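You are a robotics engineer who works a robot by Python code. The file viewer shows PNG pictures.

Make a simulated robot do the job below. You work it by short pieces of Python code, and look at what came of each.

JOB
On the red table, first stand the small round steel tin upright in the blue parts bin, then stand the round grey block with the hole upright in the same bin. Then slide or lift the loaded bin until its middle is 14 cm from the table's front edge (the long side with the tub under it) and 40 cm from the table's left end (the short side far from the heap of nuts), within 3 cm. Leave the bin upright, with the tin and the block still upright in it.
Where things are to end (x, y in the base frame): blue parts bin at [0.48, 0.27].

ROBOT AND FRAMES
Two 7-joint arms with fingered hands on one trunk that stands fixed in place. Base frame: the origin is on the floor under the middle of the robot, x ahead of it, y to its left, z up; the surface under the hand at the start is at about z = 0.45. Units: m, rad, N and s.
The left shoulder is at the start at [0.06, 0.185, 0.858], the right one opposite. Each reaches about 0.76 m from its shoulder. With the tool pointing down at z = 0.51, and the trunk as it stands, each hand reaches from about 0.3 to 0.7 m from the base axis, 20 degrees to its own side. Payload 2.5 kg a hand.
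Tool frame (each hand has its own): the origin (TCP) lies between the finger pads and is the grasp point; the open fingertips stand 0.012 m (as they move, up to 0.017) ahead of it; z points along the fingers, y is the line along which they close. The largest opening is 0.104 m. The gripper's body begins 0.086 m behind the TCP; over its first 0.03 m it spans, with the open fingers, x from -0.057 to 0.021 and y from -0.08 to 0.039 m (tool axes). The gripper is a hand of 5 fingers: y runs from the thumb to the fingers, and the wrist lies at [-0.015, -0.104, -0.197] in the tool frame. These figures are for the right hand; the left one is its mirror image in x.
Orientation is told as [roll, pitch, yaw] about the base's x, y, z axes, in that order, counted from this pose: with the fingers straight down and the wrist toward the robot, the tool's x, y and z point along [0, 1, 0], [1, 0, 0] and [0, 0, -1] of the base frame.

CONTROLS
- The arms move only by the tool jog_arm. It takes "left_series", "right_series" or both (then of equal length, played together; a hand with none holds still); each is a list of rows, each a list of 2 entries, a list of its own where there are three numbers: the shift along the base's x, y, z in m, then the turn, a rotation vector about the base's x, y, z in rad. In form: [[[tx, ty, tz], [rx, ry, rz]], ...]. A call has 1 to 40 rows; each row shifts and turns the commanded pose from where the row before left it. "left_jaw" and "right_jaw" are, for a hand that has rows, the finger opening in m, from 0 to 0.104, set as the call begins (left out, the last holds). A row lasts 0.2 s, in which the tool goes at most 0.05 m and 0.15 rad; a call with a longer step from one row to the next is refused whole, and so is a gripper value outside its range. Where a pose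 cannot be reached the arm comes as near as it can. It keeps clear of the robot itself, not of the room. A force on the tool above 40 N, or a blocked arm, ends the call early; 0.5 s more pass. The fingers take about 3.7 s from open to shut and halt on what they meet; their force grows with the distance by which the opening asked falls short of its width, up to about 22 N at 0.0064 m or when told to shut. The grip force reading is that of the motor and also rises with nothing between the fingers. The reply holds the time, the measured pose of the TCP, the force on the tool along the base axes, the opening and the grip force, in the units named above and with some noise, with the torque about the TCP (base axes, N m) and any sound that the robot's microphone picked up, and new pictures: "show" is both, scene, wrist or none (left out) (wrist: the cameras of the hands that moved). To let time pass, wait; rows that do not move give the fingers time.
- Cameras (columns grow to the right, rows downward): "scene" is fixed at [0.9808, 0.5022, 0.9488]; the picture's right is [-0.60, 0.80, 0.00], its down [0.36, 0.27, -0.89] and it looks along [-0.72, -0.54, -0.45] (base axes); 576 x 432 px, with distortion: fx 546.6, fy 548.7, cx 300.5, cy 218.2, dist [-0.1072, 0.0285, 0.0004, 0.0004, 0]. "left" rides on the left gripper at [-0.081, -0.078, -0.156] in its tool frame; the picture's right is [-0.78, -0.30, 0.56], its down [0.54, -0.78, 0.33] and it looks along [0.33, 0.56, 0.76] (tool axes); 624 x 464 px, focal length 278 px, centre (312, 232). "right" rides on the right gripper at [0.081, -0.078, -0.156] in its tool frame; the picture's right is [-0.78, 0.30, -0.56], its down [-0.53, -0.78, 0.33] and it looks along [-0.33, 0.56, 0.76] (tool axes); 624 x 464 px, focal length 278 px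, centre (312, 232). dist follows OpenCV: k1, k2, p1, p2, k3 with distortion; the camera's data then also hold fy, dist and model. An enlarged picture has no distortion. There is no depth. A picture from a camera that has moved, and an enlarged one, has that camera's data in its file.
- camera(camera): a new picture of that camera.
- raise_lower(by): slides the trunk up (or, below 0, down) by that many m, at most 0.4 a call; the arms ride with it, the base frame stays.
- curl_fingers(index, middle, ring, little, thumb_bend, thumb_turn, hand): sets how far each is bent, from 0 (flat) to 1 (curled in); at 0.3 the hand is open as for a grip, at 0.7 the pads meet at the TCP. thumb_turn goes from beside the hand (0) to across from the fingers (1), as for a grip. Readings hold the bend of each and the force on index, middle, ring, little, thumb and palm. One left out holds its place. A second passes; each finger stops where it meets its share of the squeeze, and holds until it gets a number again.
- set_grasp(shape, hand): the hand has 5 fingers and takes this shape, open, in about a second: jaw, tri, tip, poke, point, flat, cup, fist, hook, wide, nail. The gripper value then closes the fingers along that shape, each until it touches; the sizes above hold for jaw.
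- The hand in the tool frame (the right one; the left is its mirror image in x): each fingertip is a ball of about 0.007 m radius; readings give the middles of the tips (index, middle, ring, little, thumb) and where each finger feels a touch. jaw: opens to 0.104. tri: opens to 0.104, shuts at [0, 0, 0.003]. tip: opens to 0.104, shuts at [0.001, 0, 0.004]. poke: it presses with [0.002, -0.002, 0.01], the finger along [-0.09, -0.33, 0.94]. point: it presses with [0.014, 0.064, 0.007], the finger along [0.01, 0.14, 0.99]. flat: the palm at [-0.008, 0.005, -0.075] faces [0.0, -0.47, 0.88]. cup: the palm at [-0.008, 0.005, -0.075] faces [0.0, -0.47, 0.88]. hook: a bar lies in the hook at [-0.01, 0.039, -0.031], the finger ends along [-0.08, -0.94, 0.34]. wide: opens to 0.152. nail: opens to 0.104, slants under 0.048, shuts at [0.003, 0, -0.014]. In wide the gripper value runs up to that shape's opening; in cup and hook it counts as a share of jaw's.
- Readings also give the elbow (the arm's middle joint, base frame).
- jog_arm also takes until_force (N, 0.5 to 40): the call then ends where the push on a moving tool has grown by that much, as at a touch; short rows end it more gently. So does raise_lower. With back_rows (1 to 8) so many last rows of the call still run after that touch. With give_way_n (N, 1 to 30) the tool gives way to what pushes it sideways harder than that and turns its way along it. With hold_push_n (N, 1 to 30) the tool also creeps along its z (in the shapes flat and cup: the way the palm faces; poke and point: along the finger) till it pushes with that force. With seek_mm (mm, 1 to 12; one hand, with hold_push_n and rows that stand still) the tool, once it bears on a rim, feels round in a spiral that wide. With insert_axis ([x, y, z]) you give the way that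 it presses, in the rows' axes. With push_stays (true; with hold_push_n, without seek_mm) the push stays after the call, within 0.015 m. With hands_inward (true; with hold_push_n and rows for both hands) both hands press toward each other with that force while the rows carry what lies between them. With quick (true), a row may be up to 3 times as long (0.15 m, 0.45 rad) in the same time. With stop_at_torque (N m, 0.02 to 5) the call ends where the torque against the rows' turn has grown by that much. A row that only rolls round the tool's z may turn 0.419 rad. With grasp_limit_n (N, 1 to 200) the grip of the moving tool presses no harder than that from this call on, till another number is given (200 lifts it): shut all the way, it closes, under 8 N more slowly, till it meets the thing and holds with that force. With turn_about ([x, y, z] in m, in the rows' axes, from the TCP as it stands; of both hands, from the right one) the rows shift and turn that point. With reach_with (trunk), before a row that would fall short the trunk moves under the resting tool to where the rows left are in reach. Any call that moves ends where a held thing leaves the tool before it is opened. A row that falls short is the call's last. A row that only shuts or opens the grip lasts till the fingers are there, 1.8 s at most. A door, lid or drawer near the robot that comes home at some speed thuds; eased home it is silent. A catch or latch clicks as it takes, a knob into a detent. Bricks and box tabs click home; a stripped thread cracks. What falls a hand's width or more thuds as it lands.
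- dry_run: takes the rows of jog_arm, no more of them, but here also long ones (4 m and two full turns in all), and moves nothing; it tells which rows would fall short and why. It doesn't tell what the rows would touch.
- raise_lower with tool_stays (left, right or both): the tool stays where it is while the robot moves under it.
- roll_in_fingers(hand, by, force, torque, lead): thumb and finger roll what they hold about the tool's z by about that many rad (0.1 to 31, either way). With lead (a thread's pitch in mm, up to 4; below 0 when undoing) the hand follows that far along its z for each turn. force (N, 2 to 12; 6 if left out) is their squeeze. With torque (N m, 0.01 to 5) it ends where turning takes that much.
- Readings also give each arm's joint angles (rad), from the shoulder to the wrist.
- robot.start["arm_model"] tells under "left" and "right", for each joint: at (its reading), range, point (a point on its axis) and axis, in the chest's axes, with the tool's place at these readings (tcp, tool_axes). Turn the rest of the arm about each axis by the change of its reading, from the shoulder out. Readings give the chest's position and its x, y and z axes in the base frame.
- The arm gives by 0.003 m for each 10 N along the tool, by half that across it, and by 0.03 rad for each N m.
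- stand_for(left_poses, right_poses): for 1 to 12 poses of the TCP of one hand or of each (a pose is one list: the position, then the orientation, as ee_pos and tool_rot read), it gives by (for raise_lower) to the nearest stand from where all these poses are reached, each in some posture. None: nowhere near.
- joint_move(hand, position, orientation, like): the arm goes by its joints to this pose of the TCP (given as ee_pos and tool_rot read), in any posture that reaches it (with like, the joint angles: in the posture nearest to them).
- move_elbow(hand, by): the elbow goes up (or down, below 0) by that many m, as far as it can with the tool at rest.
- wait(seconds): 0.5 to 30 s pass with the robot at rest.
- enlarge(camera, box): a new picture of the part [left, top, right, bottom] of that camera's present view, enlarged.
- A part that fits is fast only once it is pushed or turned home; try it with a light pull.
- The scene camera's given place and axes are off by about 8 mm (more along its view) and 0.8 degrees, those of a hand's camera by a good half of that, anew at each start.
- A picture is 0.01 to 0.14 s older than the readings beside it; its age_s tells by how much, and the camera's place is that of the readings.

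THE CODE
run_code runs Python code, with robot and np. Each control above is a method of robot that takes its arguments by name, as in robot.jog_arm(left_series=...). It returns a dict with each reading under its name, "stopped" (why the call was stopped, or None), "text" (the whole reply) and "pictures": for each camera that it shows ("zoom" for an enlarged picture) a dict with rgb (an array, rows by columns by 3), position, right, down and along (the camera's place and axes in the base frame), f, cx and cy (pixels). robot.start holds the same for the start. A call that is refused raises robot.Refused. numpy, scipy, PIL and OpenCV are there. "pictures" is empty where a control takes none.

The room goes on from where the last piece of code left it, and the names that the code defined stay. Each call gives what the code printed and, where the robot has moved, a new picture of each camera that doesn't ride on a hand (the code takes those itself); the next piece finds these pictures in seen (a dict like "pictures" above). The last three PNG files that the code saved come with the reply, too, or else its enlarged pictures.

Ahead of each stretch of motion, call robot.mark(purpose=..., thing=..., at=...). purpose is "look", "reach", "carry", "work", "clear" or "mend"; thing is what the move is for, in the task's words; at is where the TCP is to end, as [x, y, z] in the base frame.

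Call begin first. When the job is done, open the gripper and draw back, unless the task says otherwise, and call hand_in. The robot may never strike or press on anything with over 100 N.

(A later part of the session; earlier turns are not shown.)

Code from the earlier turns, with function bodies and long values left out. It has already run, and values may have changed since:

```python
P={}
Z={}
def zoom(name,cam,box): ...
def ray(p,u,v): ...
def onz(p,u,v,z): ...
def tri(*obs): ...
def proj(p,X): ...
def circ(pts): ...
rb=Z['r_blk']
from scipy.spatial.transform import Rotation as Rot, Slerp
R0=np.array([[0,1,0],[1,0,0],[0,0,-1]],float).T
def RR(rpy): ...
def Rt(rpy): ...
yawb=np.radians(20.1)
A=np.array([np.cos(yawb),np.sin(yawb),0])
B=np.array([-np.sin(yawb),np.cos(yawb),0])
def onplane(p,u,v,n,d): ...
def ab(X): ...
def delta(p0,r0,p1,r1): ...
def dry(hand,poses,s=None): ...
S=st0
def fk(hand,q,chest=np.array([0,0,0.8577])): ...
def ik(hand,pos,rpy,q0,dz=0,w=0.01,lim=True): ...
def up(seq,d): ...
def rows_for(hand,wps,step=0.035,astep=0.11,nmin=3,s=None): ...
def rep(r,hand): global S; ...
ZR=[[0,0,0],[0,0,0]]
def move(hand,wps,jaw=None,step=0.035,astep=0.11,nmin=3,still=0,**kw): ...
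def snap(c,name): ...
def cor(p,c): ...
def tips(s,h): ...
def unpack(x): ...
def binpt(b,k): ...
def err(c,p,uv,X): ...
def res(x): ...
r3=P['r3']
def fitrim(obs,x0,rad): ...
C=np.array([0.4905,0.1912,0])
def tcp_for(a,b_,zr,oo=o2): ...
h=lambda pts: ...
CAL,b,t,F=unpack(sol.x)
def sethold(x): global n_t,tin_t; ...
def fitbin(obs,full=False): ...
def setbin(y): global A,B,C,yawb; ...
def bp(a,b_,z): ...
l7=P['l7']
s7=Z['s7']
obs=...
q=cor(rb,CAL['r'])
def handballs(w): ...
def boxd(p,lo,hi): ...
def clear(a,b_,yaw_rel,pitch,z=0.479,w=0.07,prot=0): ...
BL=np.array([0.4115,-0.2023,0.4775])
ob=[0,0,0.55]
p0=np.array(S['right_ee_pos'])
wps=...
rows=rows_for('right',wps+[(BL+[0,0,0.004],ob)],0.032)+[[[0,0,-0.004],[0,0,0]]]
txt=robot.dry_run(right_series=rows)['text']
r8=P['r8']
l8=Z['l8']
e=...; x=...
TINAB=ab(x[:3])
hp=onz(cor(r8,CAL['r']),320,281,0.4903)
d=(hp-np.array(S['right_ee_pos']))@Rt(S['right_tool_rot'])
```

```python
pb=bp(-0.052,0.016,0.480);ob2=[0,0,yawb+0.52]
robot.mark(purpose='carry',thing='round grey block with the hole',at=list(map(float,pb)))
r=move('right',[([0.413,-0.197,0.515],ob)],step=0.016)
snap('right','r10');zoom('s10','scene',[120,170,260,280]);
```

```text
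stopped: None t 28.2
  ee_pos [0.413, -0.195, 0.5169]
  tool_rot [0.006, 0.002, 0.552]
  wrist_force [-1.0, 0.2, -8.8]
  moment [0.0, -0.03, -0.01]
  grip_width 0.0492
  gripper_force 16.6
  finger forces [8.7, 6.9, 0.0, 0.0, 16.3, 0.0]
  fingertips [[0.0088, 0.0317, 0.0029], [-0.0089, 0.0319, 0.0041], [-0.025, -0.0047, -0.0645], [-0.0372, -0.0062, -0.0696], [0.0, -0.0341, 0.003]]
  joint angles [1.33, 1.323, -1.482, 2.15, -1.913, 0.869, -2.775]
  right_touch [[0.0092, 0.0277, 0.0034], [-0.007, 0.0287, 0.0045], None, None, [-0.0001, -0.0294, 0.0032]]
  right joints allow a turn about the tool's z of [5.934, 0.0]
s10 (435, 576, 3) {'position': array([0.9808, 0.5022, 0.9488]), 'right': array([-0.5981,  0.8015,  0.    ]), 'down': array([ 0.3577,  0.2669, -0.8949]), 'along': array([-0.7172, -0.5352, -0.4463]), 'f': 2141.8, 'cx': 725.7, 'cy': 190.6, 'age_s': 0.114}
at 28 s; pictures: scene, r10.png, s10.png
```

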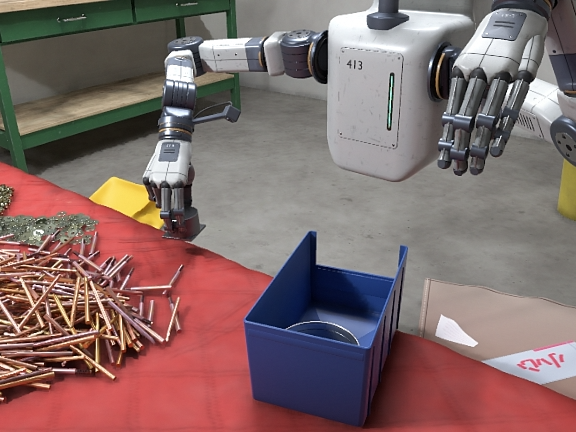

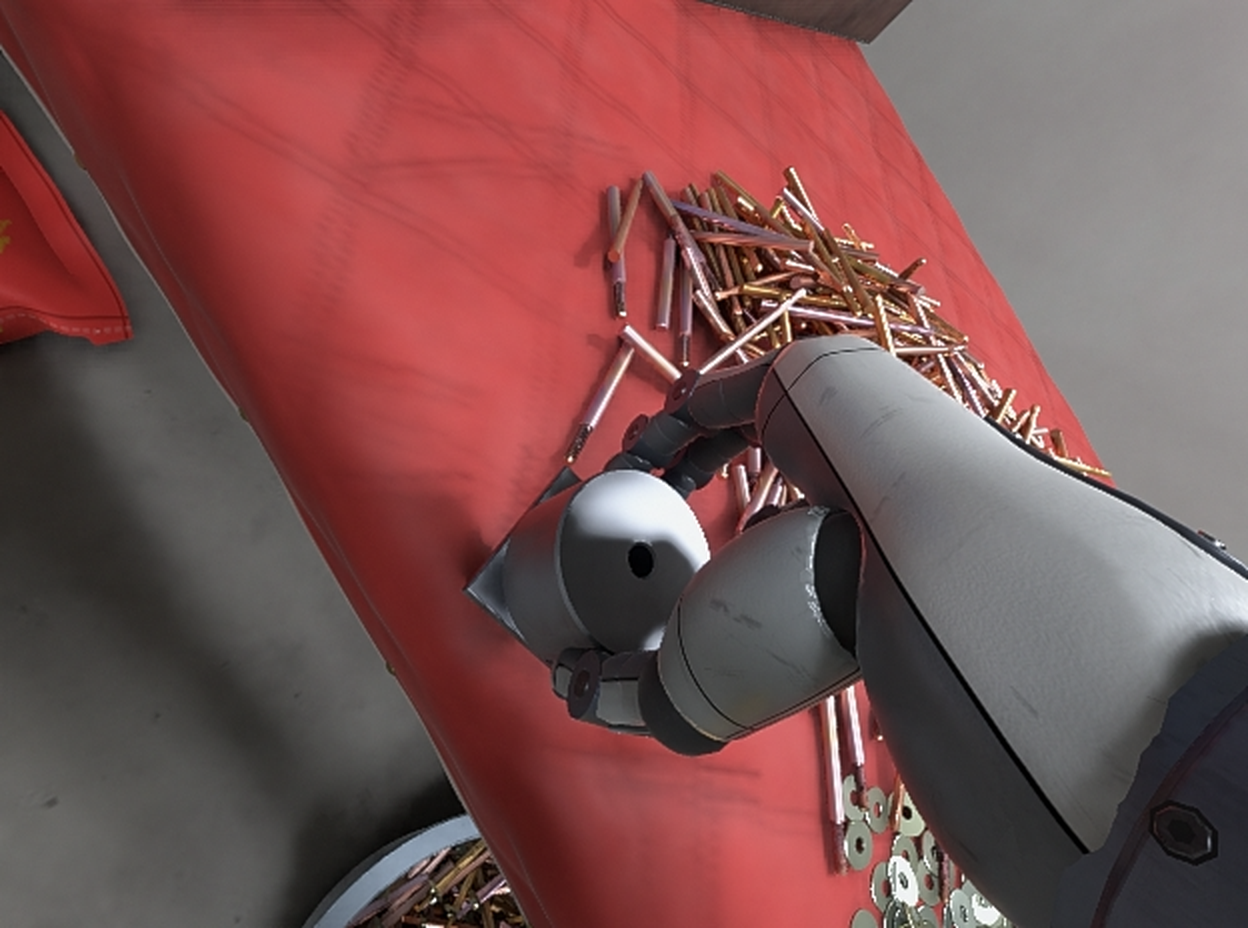

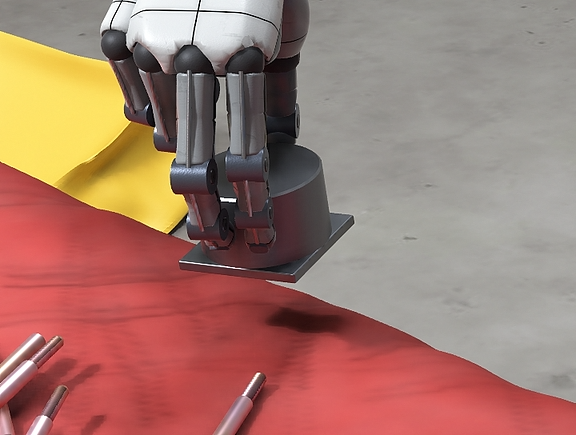

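```python
wps=[([0.417,-0.13,0.585],[0,0,0.58]),([0.428,0.02,0.628],[0,0,0.7]),(pb*[1,1,0]+[-0.002,-0.025,0.622],ob2),(pb*[1,1,0]+[0,0,0.585],ob2)]
rows=rows_for('right',wps,0.028)
txt=robot.dry_run(right_series=rows+[[[0,0,-0.108],[0,0,0]]])['text'];print(len(rows),txt)
if 'every row' in txt:
    r=robot.jog_arm(right_series=rows);rep(r,'right');print(ab(S['right_ee_pos']))
    snap('right','r11');snap('left','l11');zoom('s11','scene',[230,160,430,360]);
```

```text
18 every row is in reach
right fingertips at the last pose, as now bent (base frame): [[0.453, 0.218, 0.472], [0.466, 0.205, 0.472], [0.452, 0.167, 0.541], [0.46, 0.159, 0.546], [0.414, 0.162, 0.473]]
stopped: None t 32.3
  ee_pos [0.4377, 0.1882, 0.5837]
  tool_rot [-0.007, -0.001, 0.821]
  wrist_force [-1.6, -0.1, -8.3]
  moment [0.01, 0.0, -0.03]
  grip_width 0.0493
  gripper_force 16.9
  finger forces [9.1, 8.2, 0.0, 0.0, 17.0, 0.1]
  fingertips [[0.009, 0.031, 0.0047], [-0.0089, 0.0319, 0.0041], [-0.0244, -0.0049, -0.0652], [-0.0372, -0.0062, -0.0696], [0.0, -0.0341, 0.003]]
  joint angles [1.592, -0.04, -1.508, 1.426, -1.977, 1.131, -2.416]
  right_touch [[0.0095, 0.0273, 0.004], [-0.0072, 0.0281, 0.0043], None, None, [-0.0007, -0.0301, 0.0032]]
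  right joints allow a turn about the tool's z of [1.047, -0.349]
[-0.0531  0.0152  0.5837]
s11 (435, 576, 3) {'position': array([0.9808, 0.5022, 0.9488]), 'right': array([-0.5981,  0.8015,  0.    ]), 'down': array([ 0.3577,  0.2669, -0.8949]), 'along': array([-0.7172, -0.5352, -0.4463]), 'f': 1181.0, 'cx': 223.1, 'cy': 126.1, 'age_s': 0.085}
at 32 s; pictures: scene, r11.png, l11.png, s11.png
```

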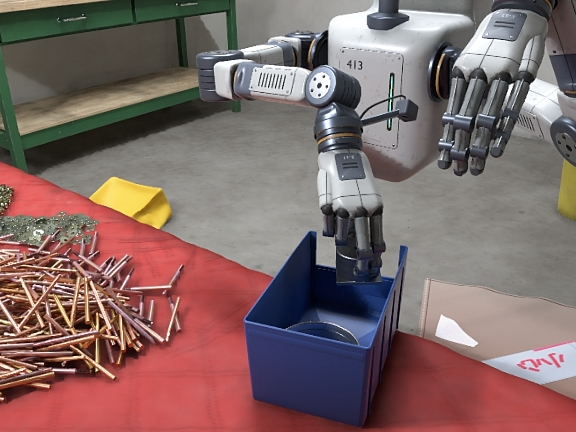

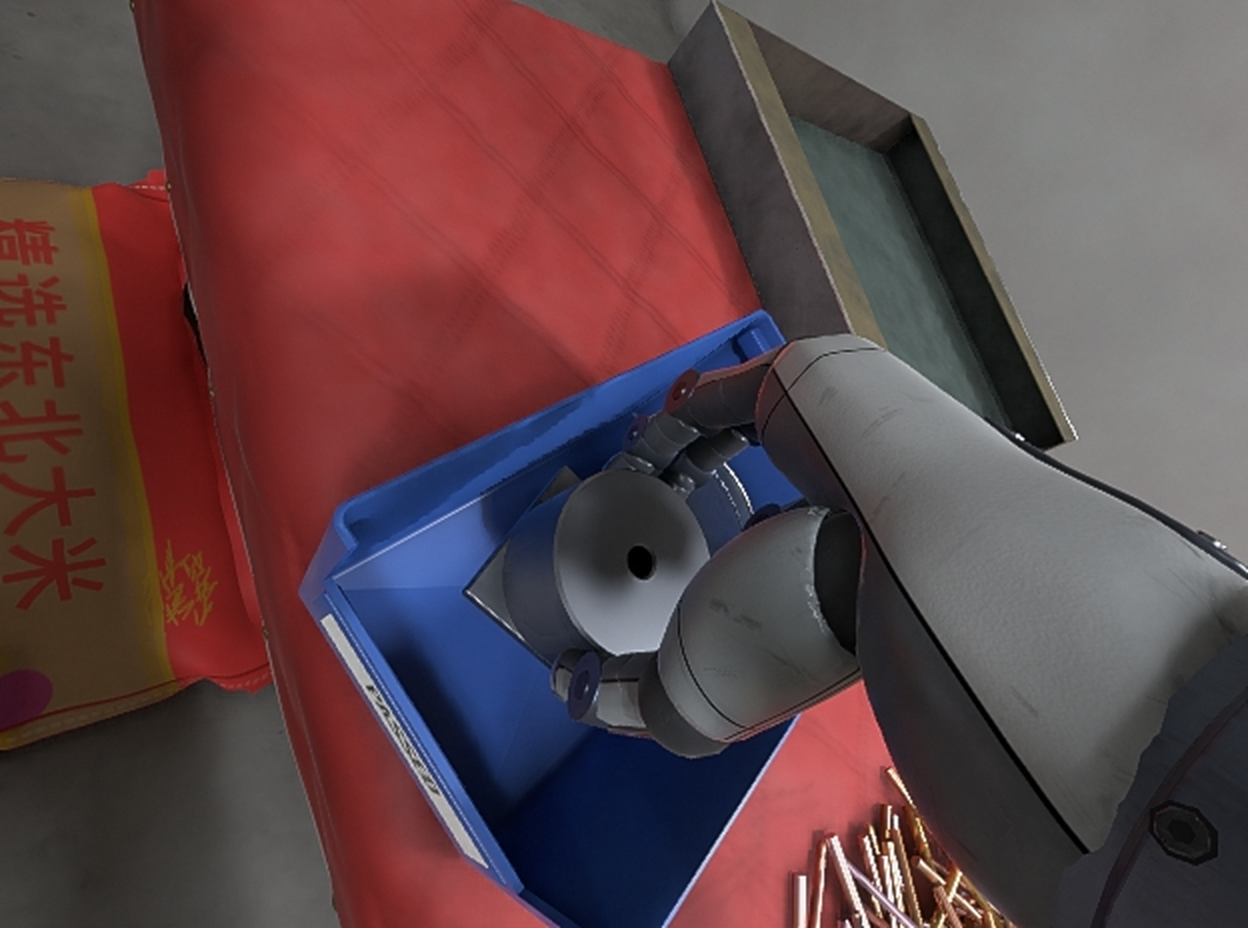

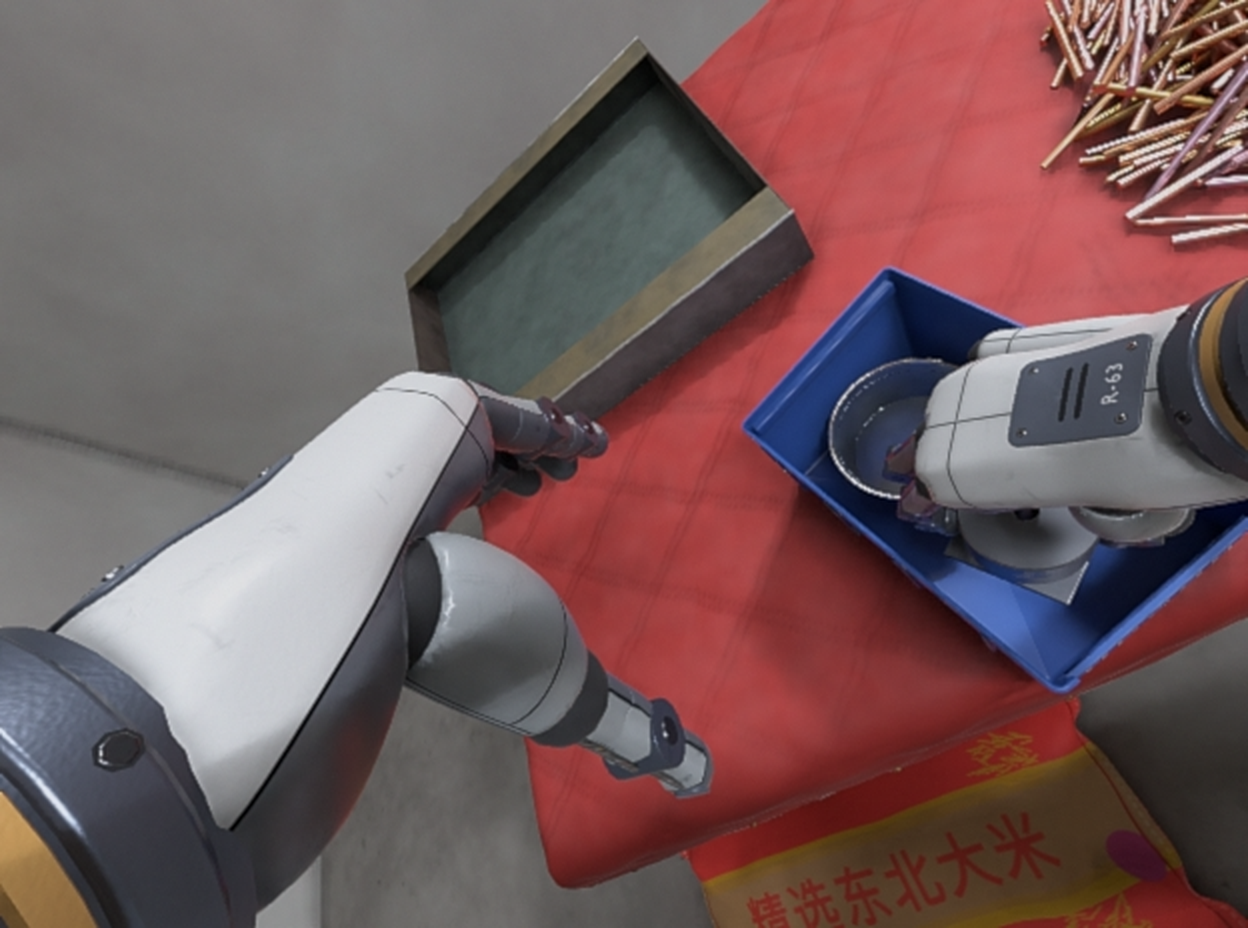

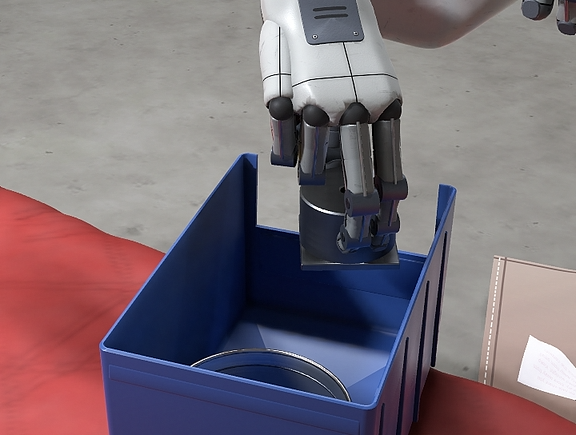

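```python
q=cor(P['r11'],CAL['r'])
print([ab(onz(q,u/2,v/2,0.576)) for u,v in [(335,508),(764,310),(800,716),(668,925)]],[ab(onz(q,u/2,v/2,0.521)) for u,v in [(338,590),(522,885)]])
r=move('right',[(bp(-0.052,0.016,0.492),ob2)],step=0.018)
if r['stopped'] is None and r['right_wrist_force'][2]<-6:
    r=robot.jog_arm(right_series=[[[0,0,-0.003],[0,0,0]]]*6,until_force=6);rep(r,'right')
print(ab(S['right_ee_pos']))
snap('right','r12');snap('left','l12');zoom('s12','scene',[230,160,430,360]);
```

```text
[array([-0.1163,  0.0749,  0.576 ]), array([0.1175, 0.0728, 0.576 ]), array([-0.0136, -0.076 ,  0.576 ]), array([-0.1   , -0.0754,  0.576 ])] [array([-0.1151,  0.0583,  0.521 ]), array([-0.1155, -0.0617,  0.521 ])]
stopped: None t 34.2
  ee_pos [0.4402, 0.1895, 0.491]
  tool_rot [0.002, -0.001, 0.821]
  wrist_force [-0.4, 0.1, -9.2]
  moment [-0.03, -0.03, -0.02]
  grip_width 0.0492
  gripper_force 17.0
  finger forces [8.7, 8.4, 0.0, 0.0, 16.6, 0.0]
  fingertips [[0.0095, 0.032, 0.004], [-0.0089, 0.0319, 0.0041], [-0.0244, -0.0049, -0.0652], [-0.0372, -0.0062, -0.0696], [0.0009, -0.0355, 0.0029]]
  joint angles [1.424, -0.051, -1.649, 1.381, -2.142, 0.969, -2.361]
  right_touch [[0.0097, 0.0273, 0.0041], [-0.0068, 0.0281, 0.0042], None, None, [0.0008, -0.0303, 0.0028]]
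  right joints allow a turn about the tool's z of [1.047, -0.349]
stopped: stopped in row 6 (right hand): the force on the tool changed by as much as was asked; the commanded pose now lies on the row's line, as far along as the tool got t 35.8
  ee_pos [0.4394, 0.1894, 0.4815]
  tool_rot [0.001, -0.001, 0.821]
  wrist_force [0.8, -0.8, -5.6]
  moment [0.04, -0.06, 0.01]
  grip_width 0.0488
  gripper_force 16.3
  finger forces [8.7, 8.3, 0.0, 0.0, 16.3, 0.0]
  fingertips [[0.0097, 0.0305, 0.0039], [-0.0094, 0.0311, 0.0034], [-0.0244, -0.0049, -0.0652], [-0.0372, -0.0062, -0.0696], [-0.0003, -0.0361, 0.0031]]
  joint angles [1.358, -0.049, -1.602, 1.372, -2.201, 0.995, -2.391]
  right_touch [[0.0099, 0.0274, 0.0042], [-0.0065, 0.0274, 0.0041], None, None, [0.0004, -0.0309, 0.003]]
  right joints allow a turn about the tool's z of [1.047, -0.349]
  stopped in row 6 (right hand) the force on the tool changed by as much as was asked; the commanded pose now lies on the row's line, as far along as the tool got
[-0.0511  0.0159  0.4815]
s12 (435, 576, 3) {'position': array([0.9808, 0.5022, 0.9488]), 'right': array([-0.5981,  0.8015,  0.    ]), 'down': array([ 0.3577,  0.2669, -0.8949]), 'along': array([-0.7172, -0.5352, -0.4463]), 'f': 1181.0, 'cx': 223.1, 'cy': 126.1, 'age_s': 0.111}
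at 36 s; pictures: scene, r12.png, l12.png, s12.png
```

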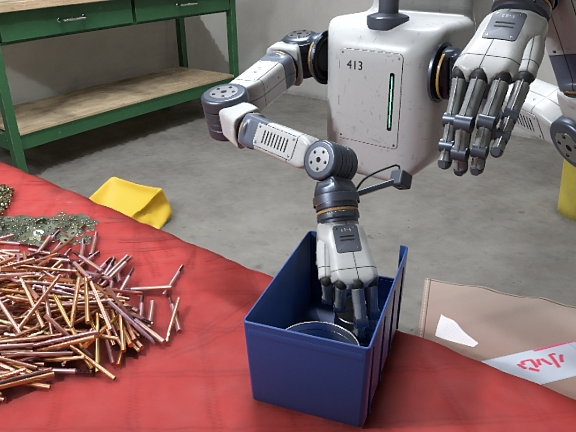

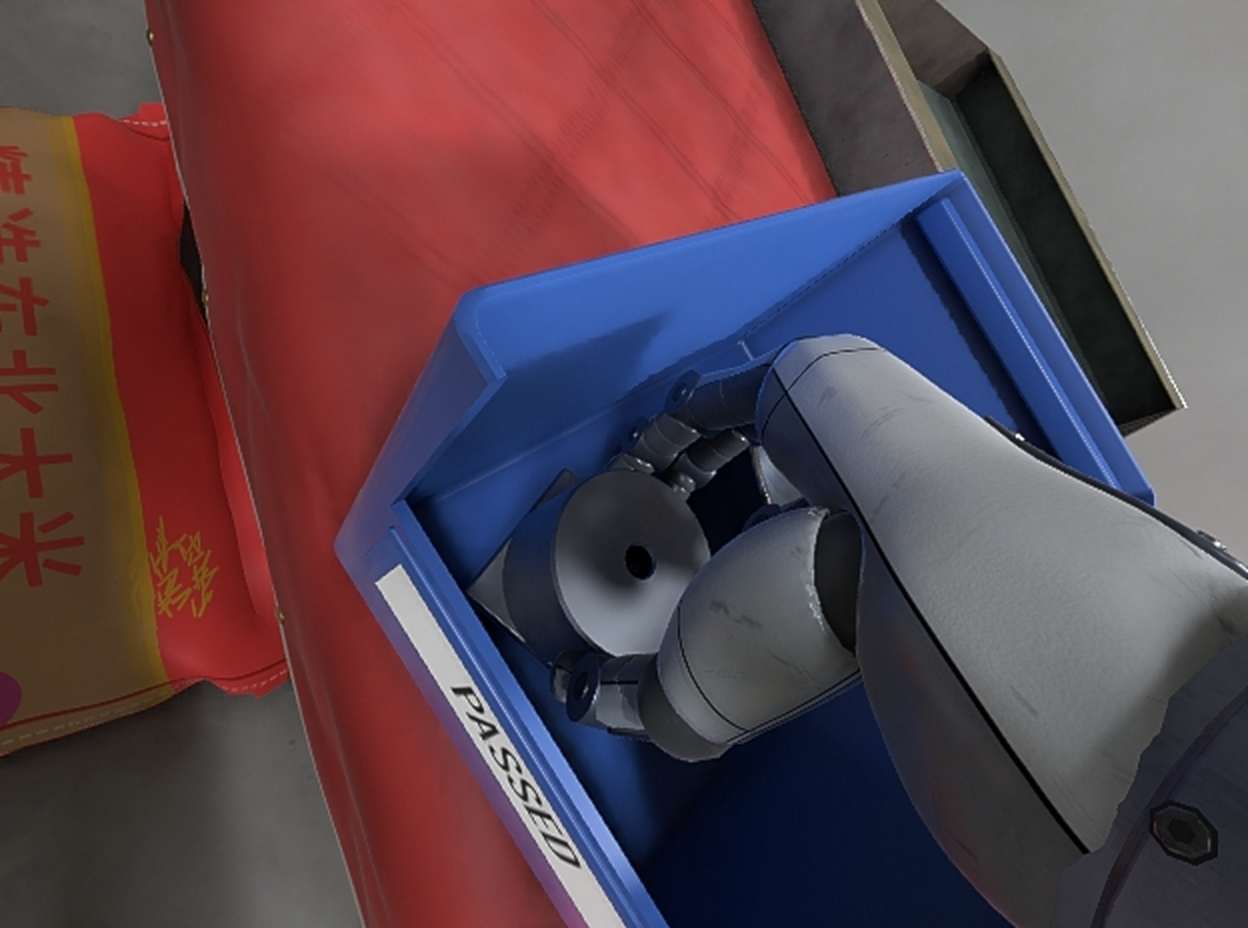

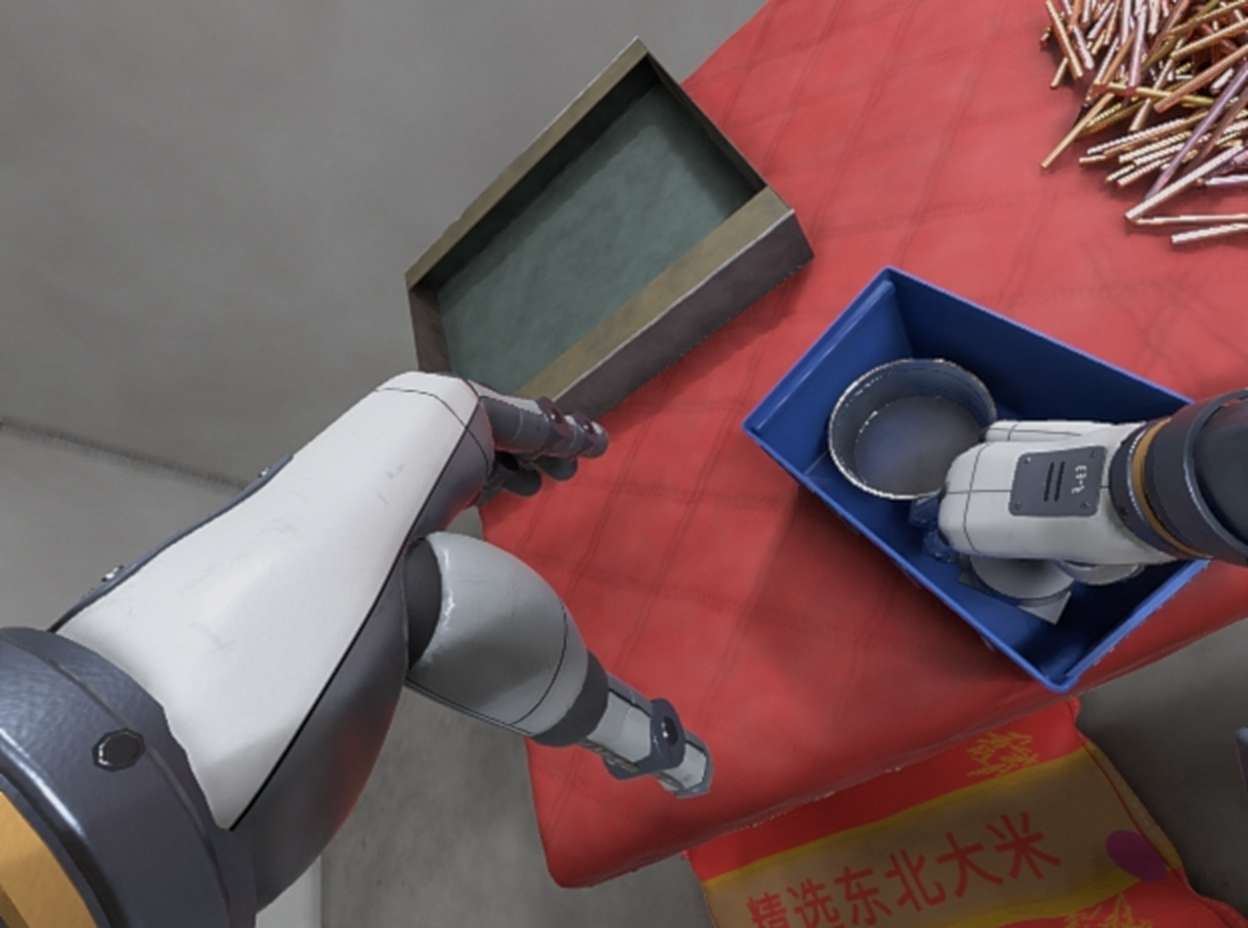

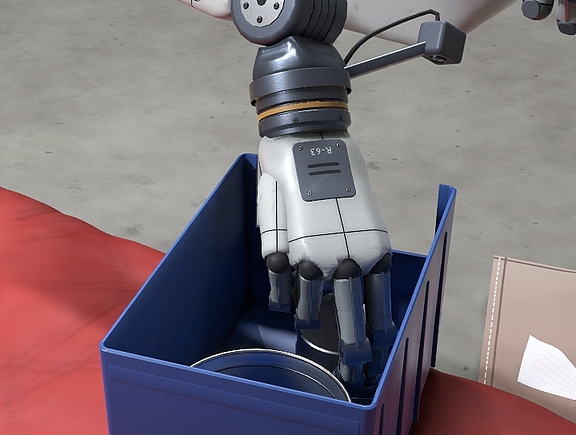

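```python
q=cor(P['r12'],CAL['r']);q2=cor(P['r11'],CAL['r'])
print('tacks',tri((q,75,18.5),(q2,66.5,2.5)),tri((q,140,308),(q2,132.5,316.5)))
print('edge',[onz(q,u/2,v/2,0.44) for u,v in [(165,110),(235,440),(320,770)]])
op=[0.5,0,yawb-0.11]
a0=-0.036
pp=bp(a0,-0.098,0.481)
p0=np.array(S['right_ee_pos'])
wps=[(p0+[0,0,0.05],ob2),(p0+[0.001,-0.003,0.105],[0.03,0,0.78]),(bp(-0.045,-0.045,0.622),[0.2,0,0.55]),(bp(a0,-0.115,0.58),[0.42,0,0.26]),(bp(a0,-0.113,0.52),op),(pp,op)]
rows=rows_for('right',wps,0.028)
D=np.array([0.483,0.27,0])-C
txt=robot.dry_run(right_series=rows+[[list(map(float,D)),[0,0,0]]])['text'];print(len(rows),txt)
# clearance along the path
p=p0.copy();Rr=RR(S['right_tool_rot']);Hb=handballs(0.07)
for d,w in rows:
    p=p+d;Rr=Rot.from_rotvec(w)*Rr
    X=np.array([ab(v) for v in Hb[:,:3]@(Rr.as_matrix()@R0).T+p])
    dd=np.min([boxd(X,(-0.115,0.069,0),(0.115,0.076,0.576)),boxd(X,(-0.115,-0.077,0),(0.115,-0.069,0.576)),boxd(X,(-0.115,-0.075,0),(-0.11,-0.059,0.576)),boxd(X,(-0.115,-0.075,0),(-0.11,0.075,0.522)),X[:,2]-0.453],axis=0)-Hb[:,3]
    print(ab(p),round(dd.min(),4),dd.argmin())
```

```text
tacks (array([ 0.2084, -2.0696,  2.565 ]), [0.014635660903996447, 0.014635660903996501]) (array([0.3553, 0.2142, 0.3574]), [0.0009512454354873187, 0.0009512454354874185])
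edge [array([0.3457, 0.382 , 0.44  ]), array([0.3466, 0.261 , 0.44  ]), array([0.3507, 0.1621, 0.44  ])]
15 every row is in reach
right fingertips at the last pose, as now bent (base frame): [[0.506, 0.181, 0.482], [0.509, 0.166, 0.474], [0.483, 0.113, 0.526], [0.484, 0.099, 0.525], [0.442, 0.16, 0.479]]
[-0.0511  0.0159  0.4938] 0.0124 5
[-0.0511  0.0159  0.5171] 0.0123 5
[-0.0511  0.0157  0.5452] 0.0136 5
[-0.0511  0.0141  0.5744] 0.0187 3
[-0.0507  0.0086  0.5951] 0.0301 0
[-0.0484 -0.0136  0.6123] 0.0426 2
[-0.0455 -0.0405  0.6217] 0.0383 2
[-0.0426 -0.0648  0.6186] 0.0294 1
[-0.0391 -0.0918  0.6068] 0.0227 0
[-0.0365 -0.1113  0.5903] 0.0205 0
[-0.036  -0.1149  0.5711] 0.0229 0
[-0.036  -0.1141  0.5426] 0.0235 0
[-0.036  -0.1122  0.514 ] 0.0212 2
[-0.036  -0.104   0.4923] 0.013 2
[-0.036 -0.098  0.481] 0.007 2
at 36 s; pictures: scene
```

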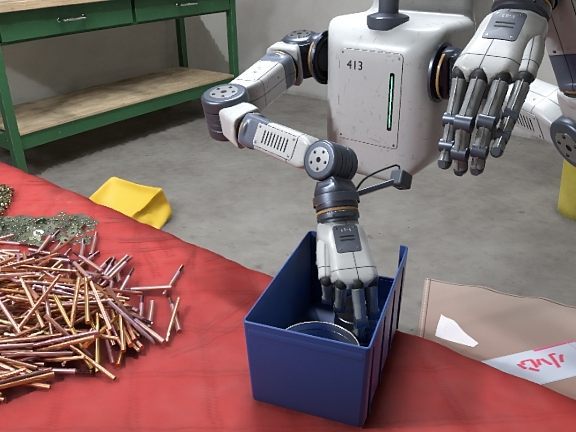

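```python
A0=np.array([np.cos(b[2]),np.sin(b[2]),0]);B0=np.array([-A0[1],A0[0],0]);C0=np.array([b[0],b[1],0])
print('ribs',[(round(float((X-C0)@A0),3),round(float(X[2]),3)) for X in [onplane(cor(r3,CAL['r']),u/2,v/2,B0,C0@B0-0.074) for u,v in [(203,293),(283,241),(345,203),(390,172)]]])
p0=np.array(S['right_ee_pos'])
robot.mark(purpose='clear',thing='round grey block with the hole',at=list(map(float,p0+[0,0,0.11])))
r=robot.jog_arm(right_series=[ZR],right_jaw=0.068);rep(r,'right')
if max(r['right_finger forces'])<1:
    r=move('right',[(p0+[0,0,0.05],ob2),(p0+[0.001,-0.003,0.11],[0.03,0,0.78])],step=0.026)
snap('right','r13');snap('left','l13');
```

```text
ribs [(-0.08, 0.46), (-0.022, 0.46), (0.04, 0.458), (0.097, 0.46)]
stopped: None t 37.1
  ee_pos [0.4393, 0.1895, 0.4816]
  tool_rot [0.002, -0.001, 0.821]
  wrist_force [0.1, 0.8, -0.1]
  moment [-0.01, -0.01, -0.02]
  grip_width 0.0687
  gripper_force 0.0
  finger forces [0.1, 0.0, 0.1, 0.1, 0.0, 0.0]
  fingertips [[0.009, 0.0408, 0.0045], [-0.0093, 0.0412, 0.0036], [-0.0248, -0.0071, -0.0576], [-0.0361, -0.0098, -0.0639], [-0.0004, -0.0432, 0.0031]]
  joint angles [1.356, -0.051, -1.602, 1.37, -2.199, 0.993, -2.393]
  left_mean force [-0.07, 0.04, 0.1]
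  right_mean force [0.21, -0.02, -1.63]
  right joints allow a turn about the tool's z of [1.047, -0.349]
stopped: None t 38.8
  ee_pos [0.4393, 0.1862, 0.5919]
  tool_rot [0.03, 0.0, 0.784]
  wrist_force [0.6, -0.1, 0.2]
  moment [0.01, 0.01, 0.02]
  grip_width 0.0683
  gripper_force 0.1
  finger forces [0.0, 0.1, 0.0, 0.0, 0.0, 0.0]
  fingertips [[0.009, 0.0408, 0.0045], [-0.0093, 0.0412, 0.0036], [-0.0245, -0.0069, -0.0554], [-0.0363, -0.0091, -0.0618], [-0.0003, -0.0421, 0.0025]]
  joint angles [1.597, -0.03, -1.491, 1.422, -1.958, 1.138, -2.389]
  right joints allow a turn about the tool's z of [1.047, -0.349]
at 39 s; pictures: scene, r13.png, l13.png
```

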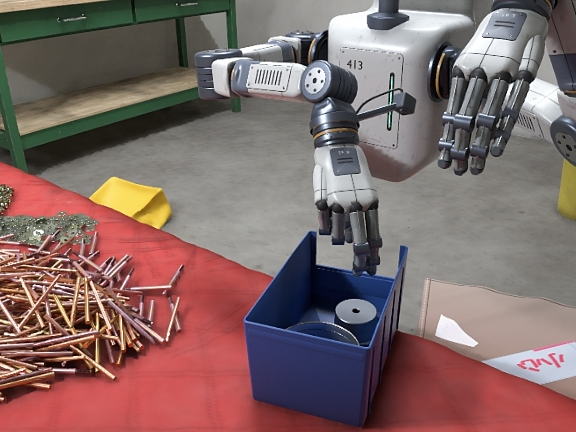

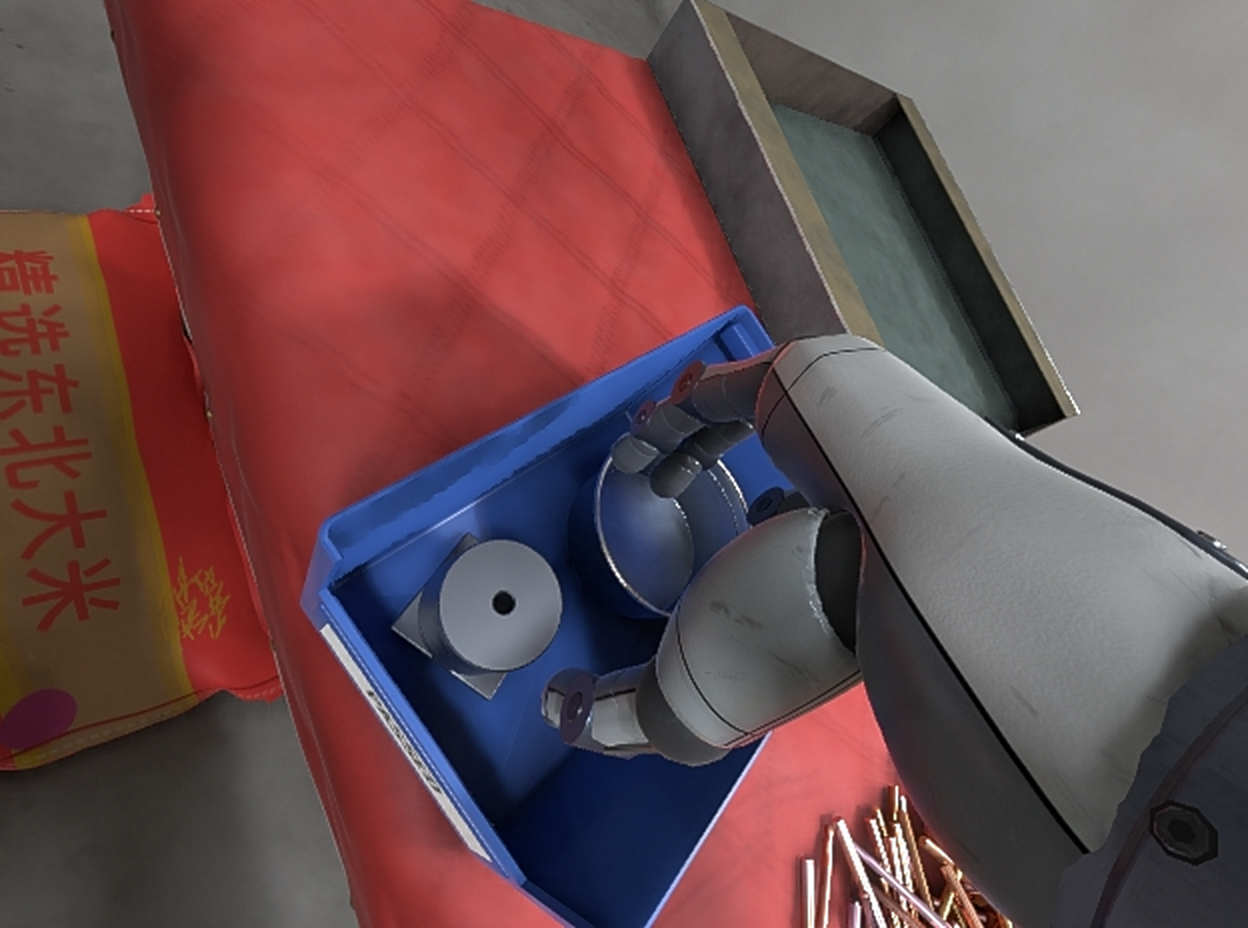

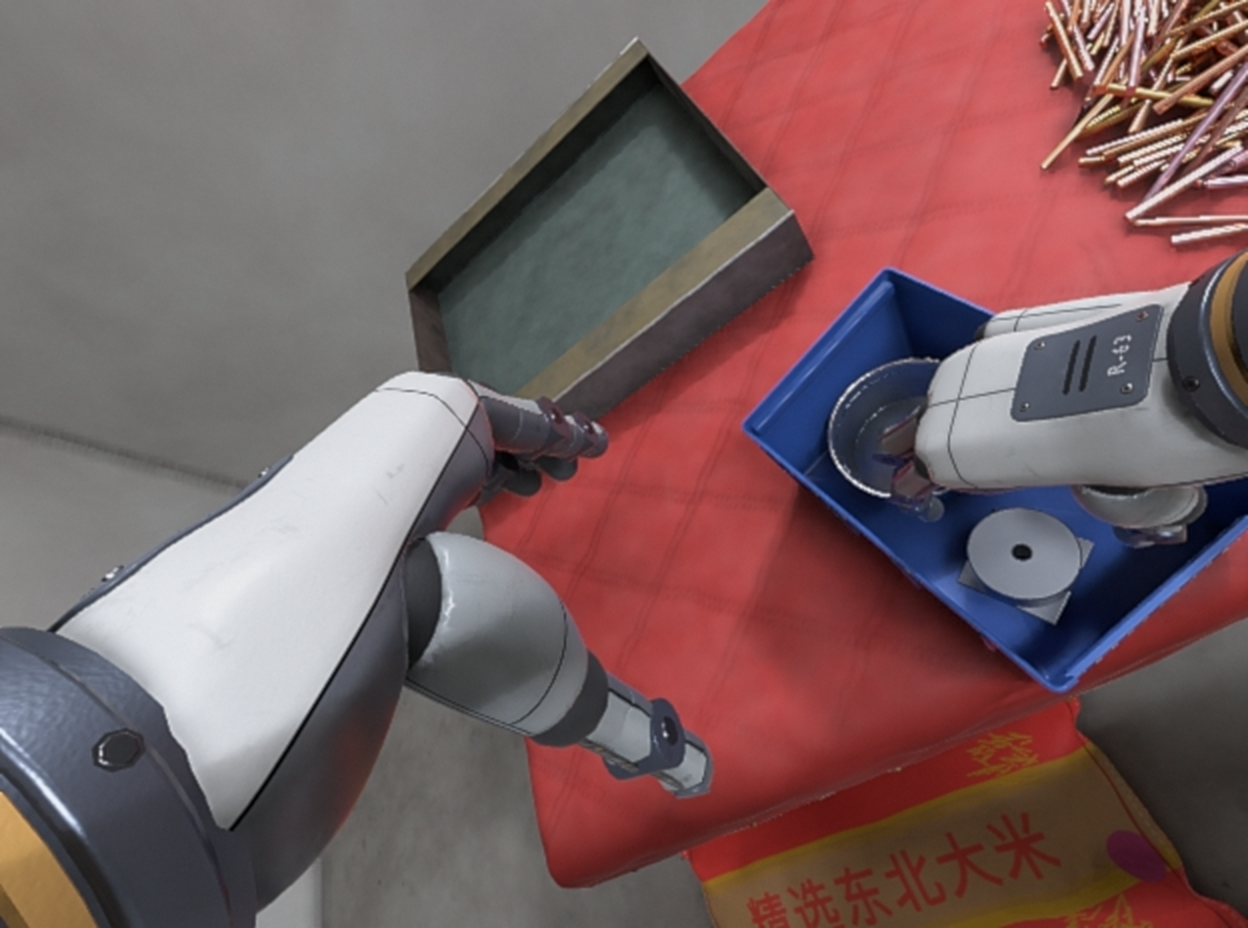

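```python
a0=-0.037;op=[0.5,0,yawb-0.10]
pp=bp(a0,-0.096,0.481)
wps=[(bp(-0.047,-0.03,0.62),[0.17,0,0.58]),(bp(-0.04,-0.09,0.612),[0.33,0,0.38]),(bp(a0,-0.115,0.575),[0.44,0,0.25]),(bp(a0,-0.111,0.52),op),(pp,op)]
robot.mark(purpose='reach',thing='blue parts bin',at=list(map(float,pp)))
r=move('right',wps,jaw=0.098,step=0.027)
print([ab(v) for v in tips(S,'right')])
snap('right','r14');snap('left','l14');
```

```text
stopped: None t 41.7
  ee_pos [0.4859, 0.0869, 0.4802]
  tool_rot [0.503, 0.002, 0.203]
  wrist_force [0.6, -0.2, -0.1]
  moment [0.0, -0.02, 0.03]
  grip_width 0.0959
  gripper_force 0.0
  finger forces [0.0, 0.0, 0.0, 0.0, 0.0, 0.0]
  fingertips [[0.0096, 0.0564, 0.0038], [-0.0085, 0.0554, 0.0035], [-0.0245, -0.0069, -0.0554], [-0.0363, -0.0091, -0.0618], [0.0, -0.0572, 0.0022]]
  joint angles [1.187, 0.417, -1.475, 1.637, -2.346, 0.833, -1.791]
  right joints allow a turn about the tool's z of [1.92, -0.349]
[array([ 0.0199, -0.0912,  0.4814]), array([ 0.0173, -0.1071,  0.4729]), array([-0.0488, -0.1431,  0.5169]), array([-0.0524, -0.1562,  0.5169]), array([-0.0941, -0.0891,  0.4784])]
at 42 s; pictures: scene, r14.png, l14.png
```

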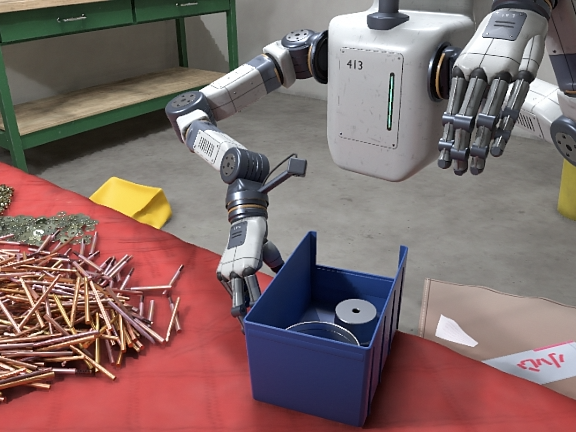

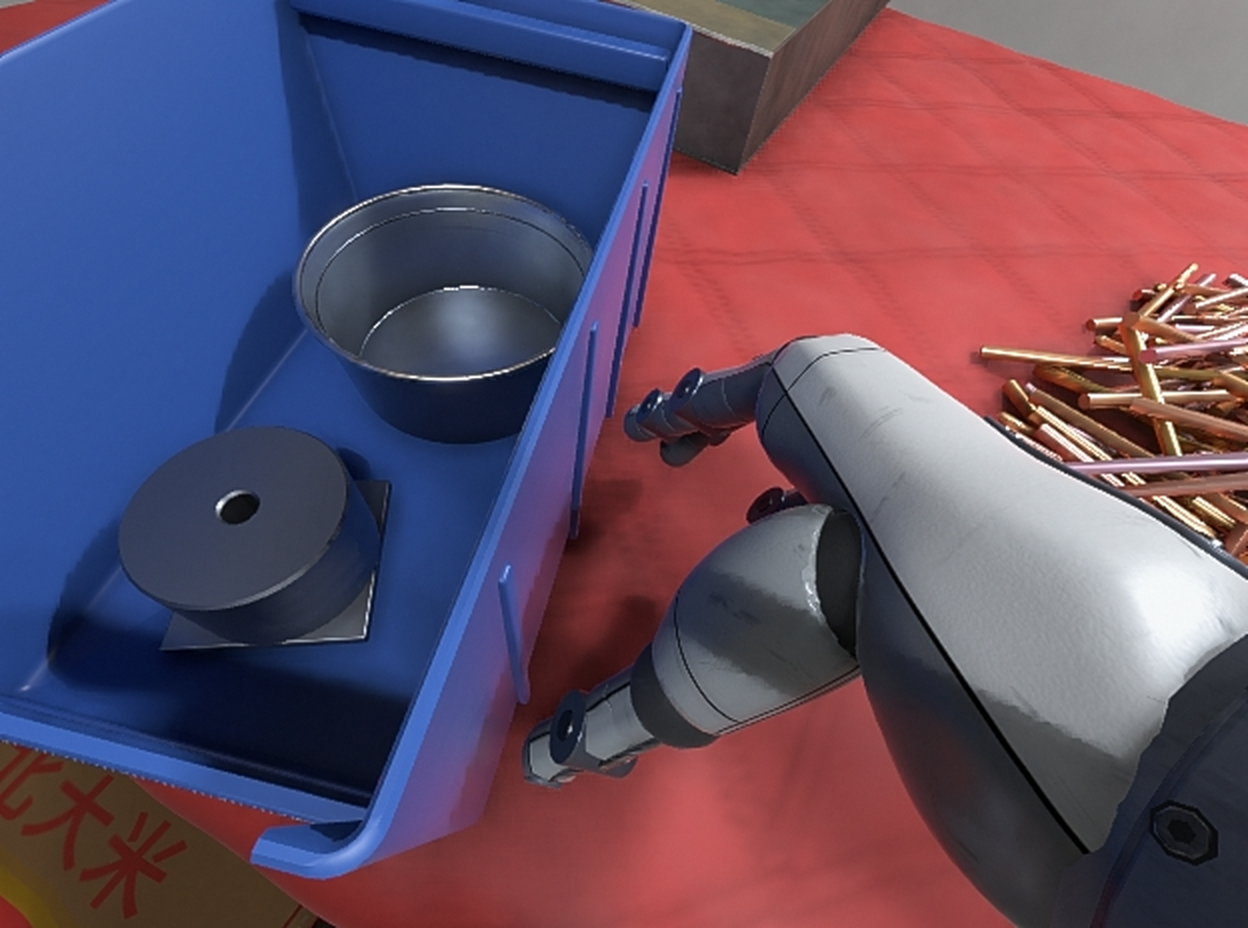

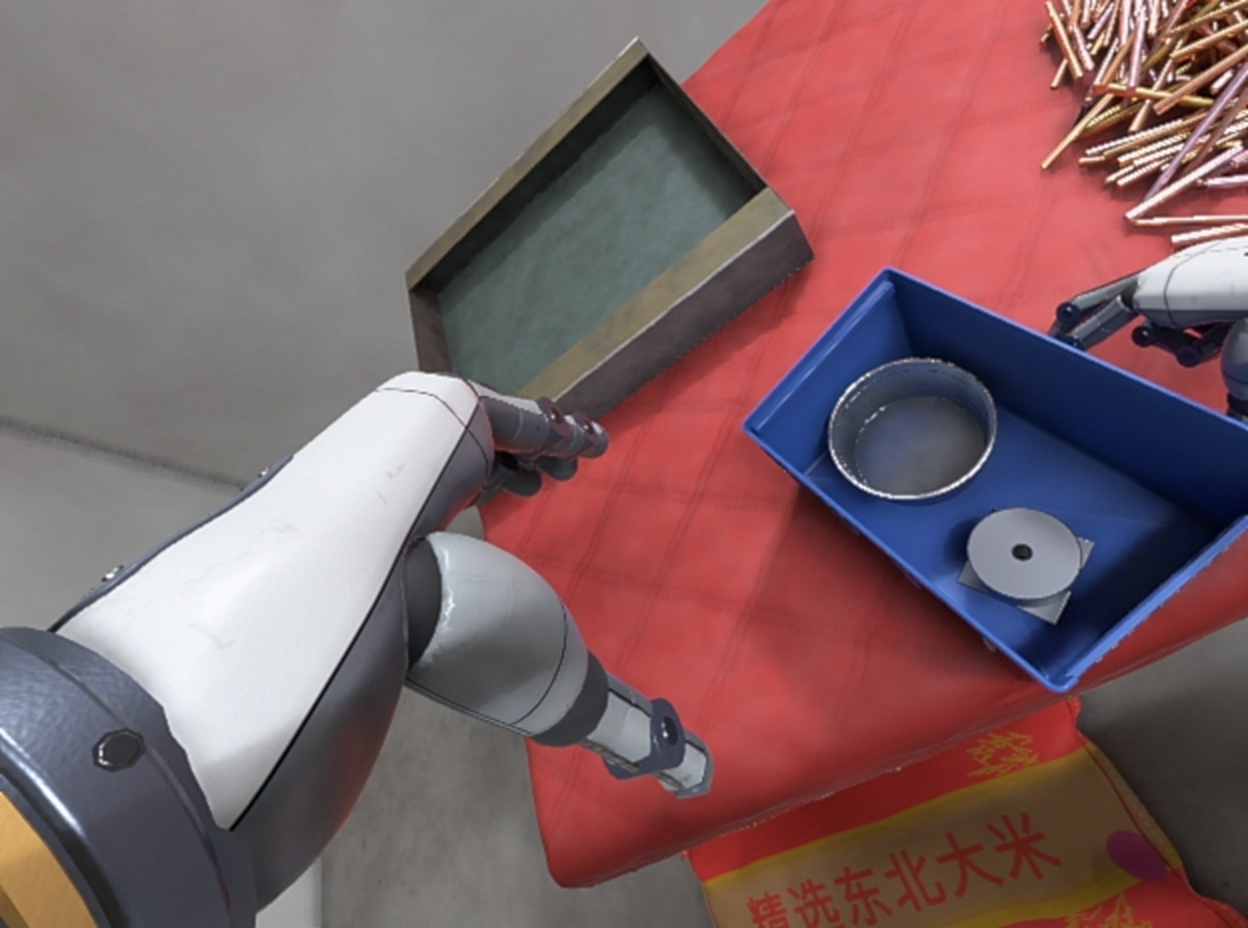

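```python
D=np.array([0.484,0.27,0])-C
p0=np.array(S['right_ee_pos']);pe=p0+D+0.013*B
robot.mark(purpose='work',thing='blue parts bin',at=list(map(float,pe)))
r=move('right',[(pe,op)],step=0.008)
snap('right','r15');zoom('l15','left',[280,140,600,400]);zoom('s15','scene',[270,210,530,432]);
```

```text
stopped: None t 45.0
  ee_pos [0.4752, 0.1769, 0.4804]
  tool_rot [0.494, 0.0, 0.2]
  wrist_force [0.4, -4.9, 0.7]
  moment [0.01, -0.03, 0.03]
  grip_width 0.0931
  gripper_force 0.1
  finger forces [2.1, 0.1, 0.0, 0.0, 2.8, 0.0]
  fingertips [[0.0083, 0.0575, 0.0036], [-0.0085, 0.0554, 0.0035], [-0.0245, -0.0069, -0.0554], [-0.0363, -0.0091, -0.0618], [0.0001, -0.0558, 0.0025]]
  joint angles [1.187, 0.112, -1.489, 1.447, -2.452, 0.916, -1.676]
  right_touch [[0.0126, 0.0569, 0.0059], None, None, None, [0.0058, -0.0595, 0.0069]]
  right joints allow a turn about the tool's z of [1.222, -0.524]
l15 (464, 624, 3) {'position': array([0.3604, 0.2417, 0.9232]), 'right': array([-0.2957, -0.775 , -0.5585]), 'down': array([-0.7764,  0.5355, -0.3322]), 'along': array([ 0.5565,  0.3354, -0.7602]), 'f': 495.2, 'cx': 83.6, 'cy': 164.2, 'age_s': 0.024}
s15 (435, 576, 3) {'position': array([0.9808, 0.5022, 0.9488]), 'right': array([-0.5981,  0.8015,  0.    ]), 'down': array([ 0.3577,  0.2669, -0.8949]), 'along': array([-0.7172, -0.5352, -0.4463]), 'f': 1040.6, 'cx': 91.5, 'cy': 15.7, 'age_s': 0.082}
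at 45 s; pictures: scene, r15.png, l15.png, s15.png
```

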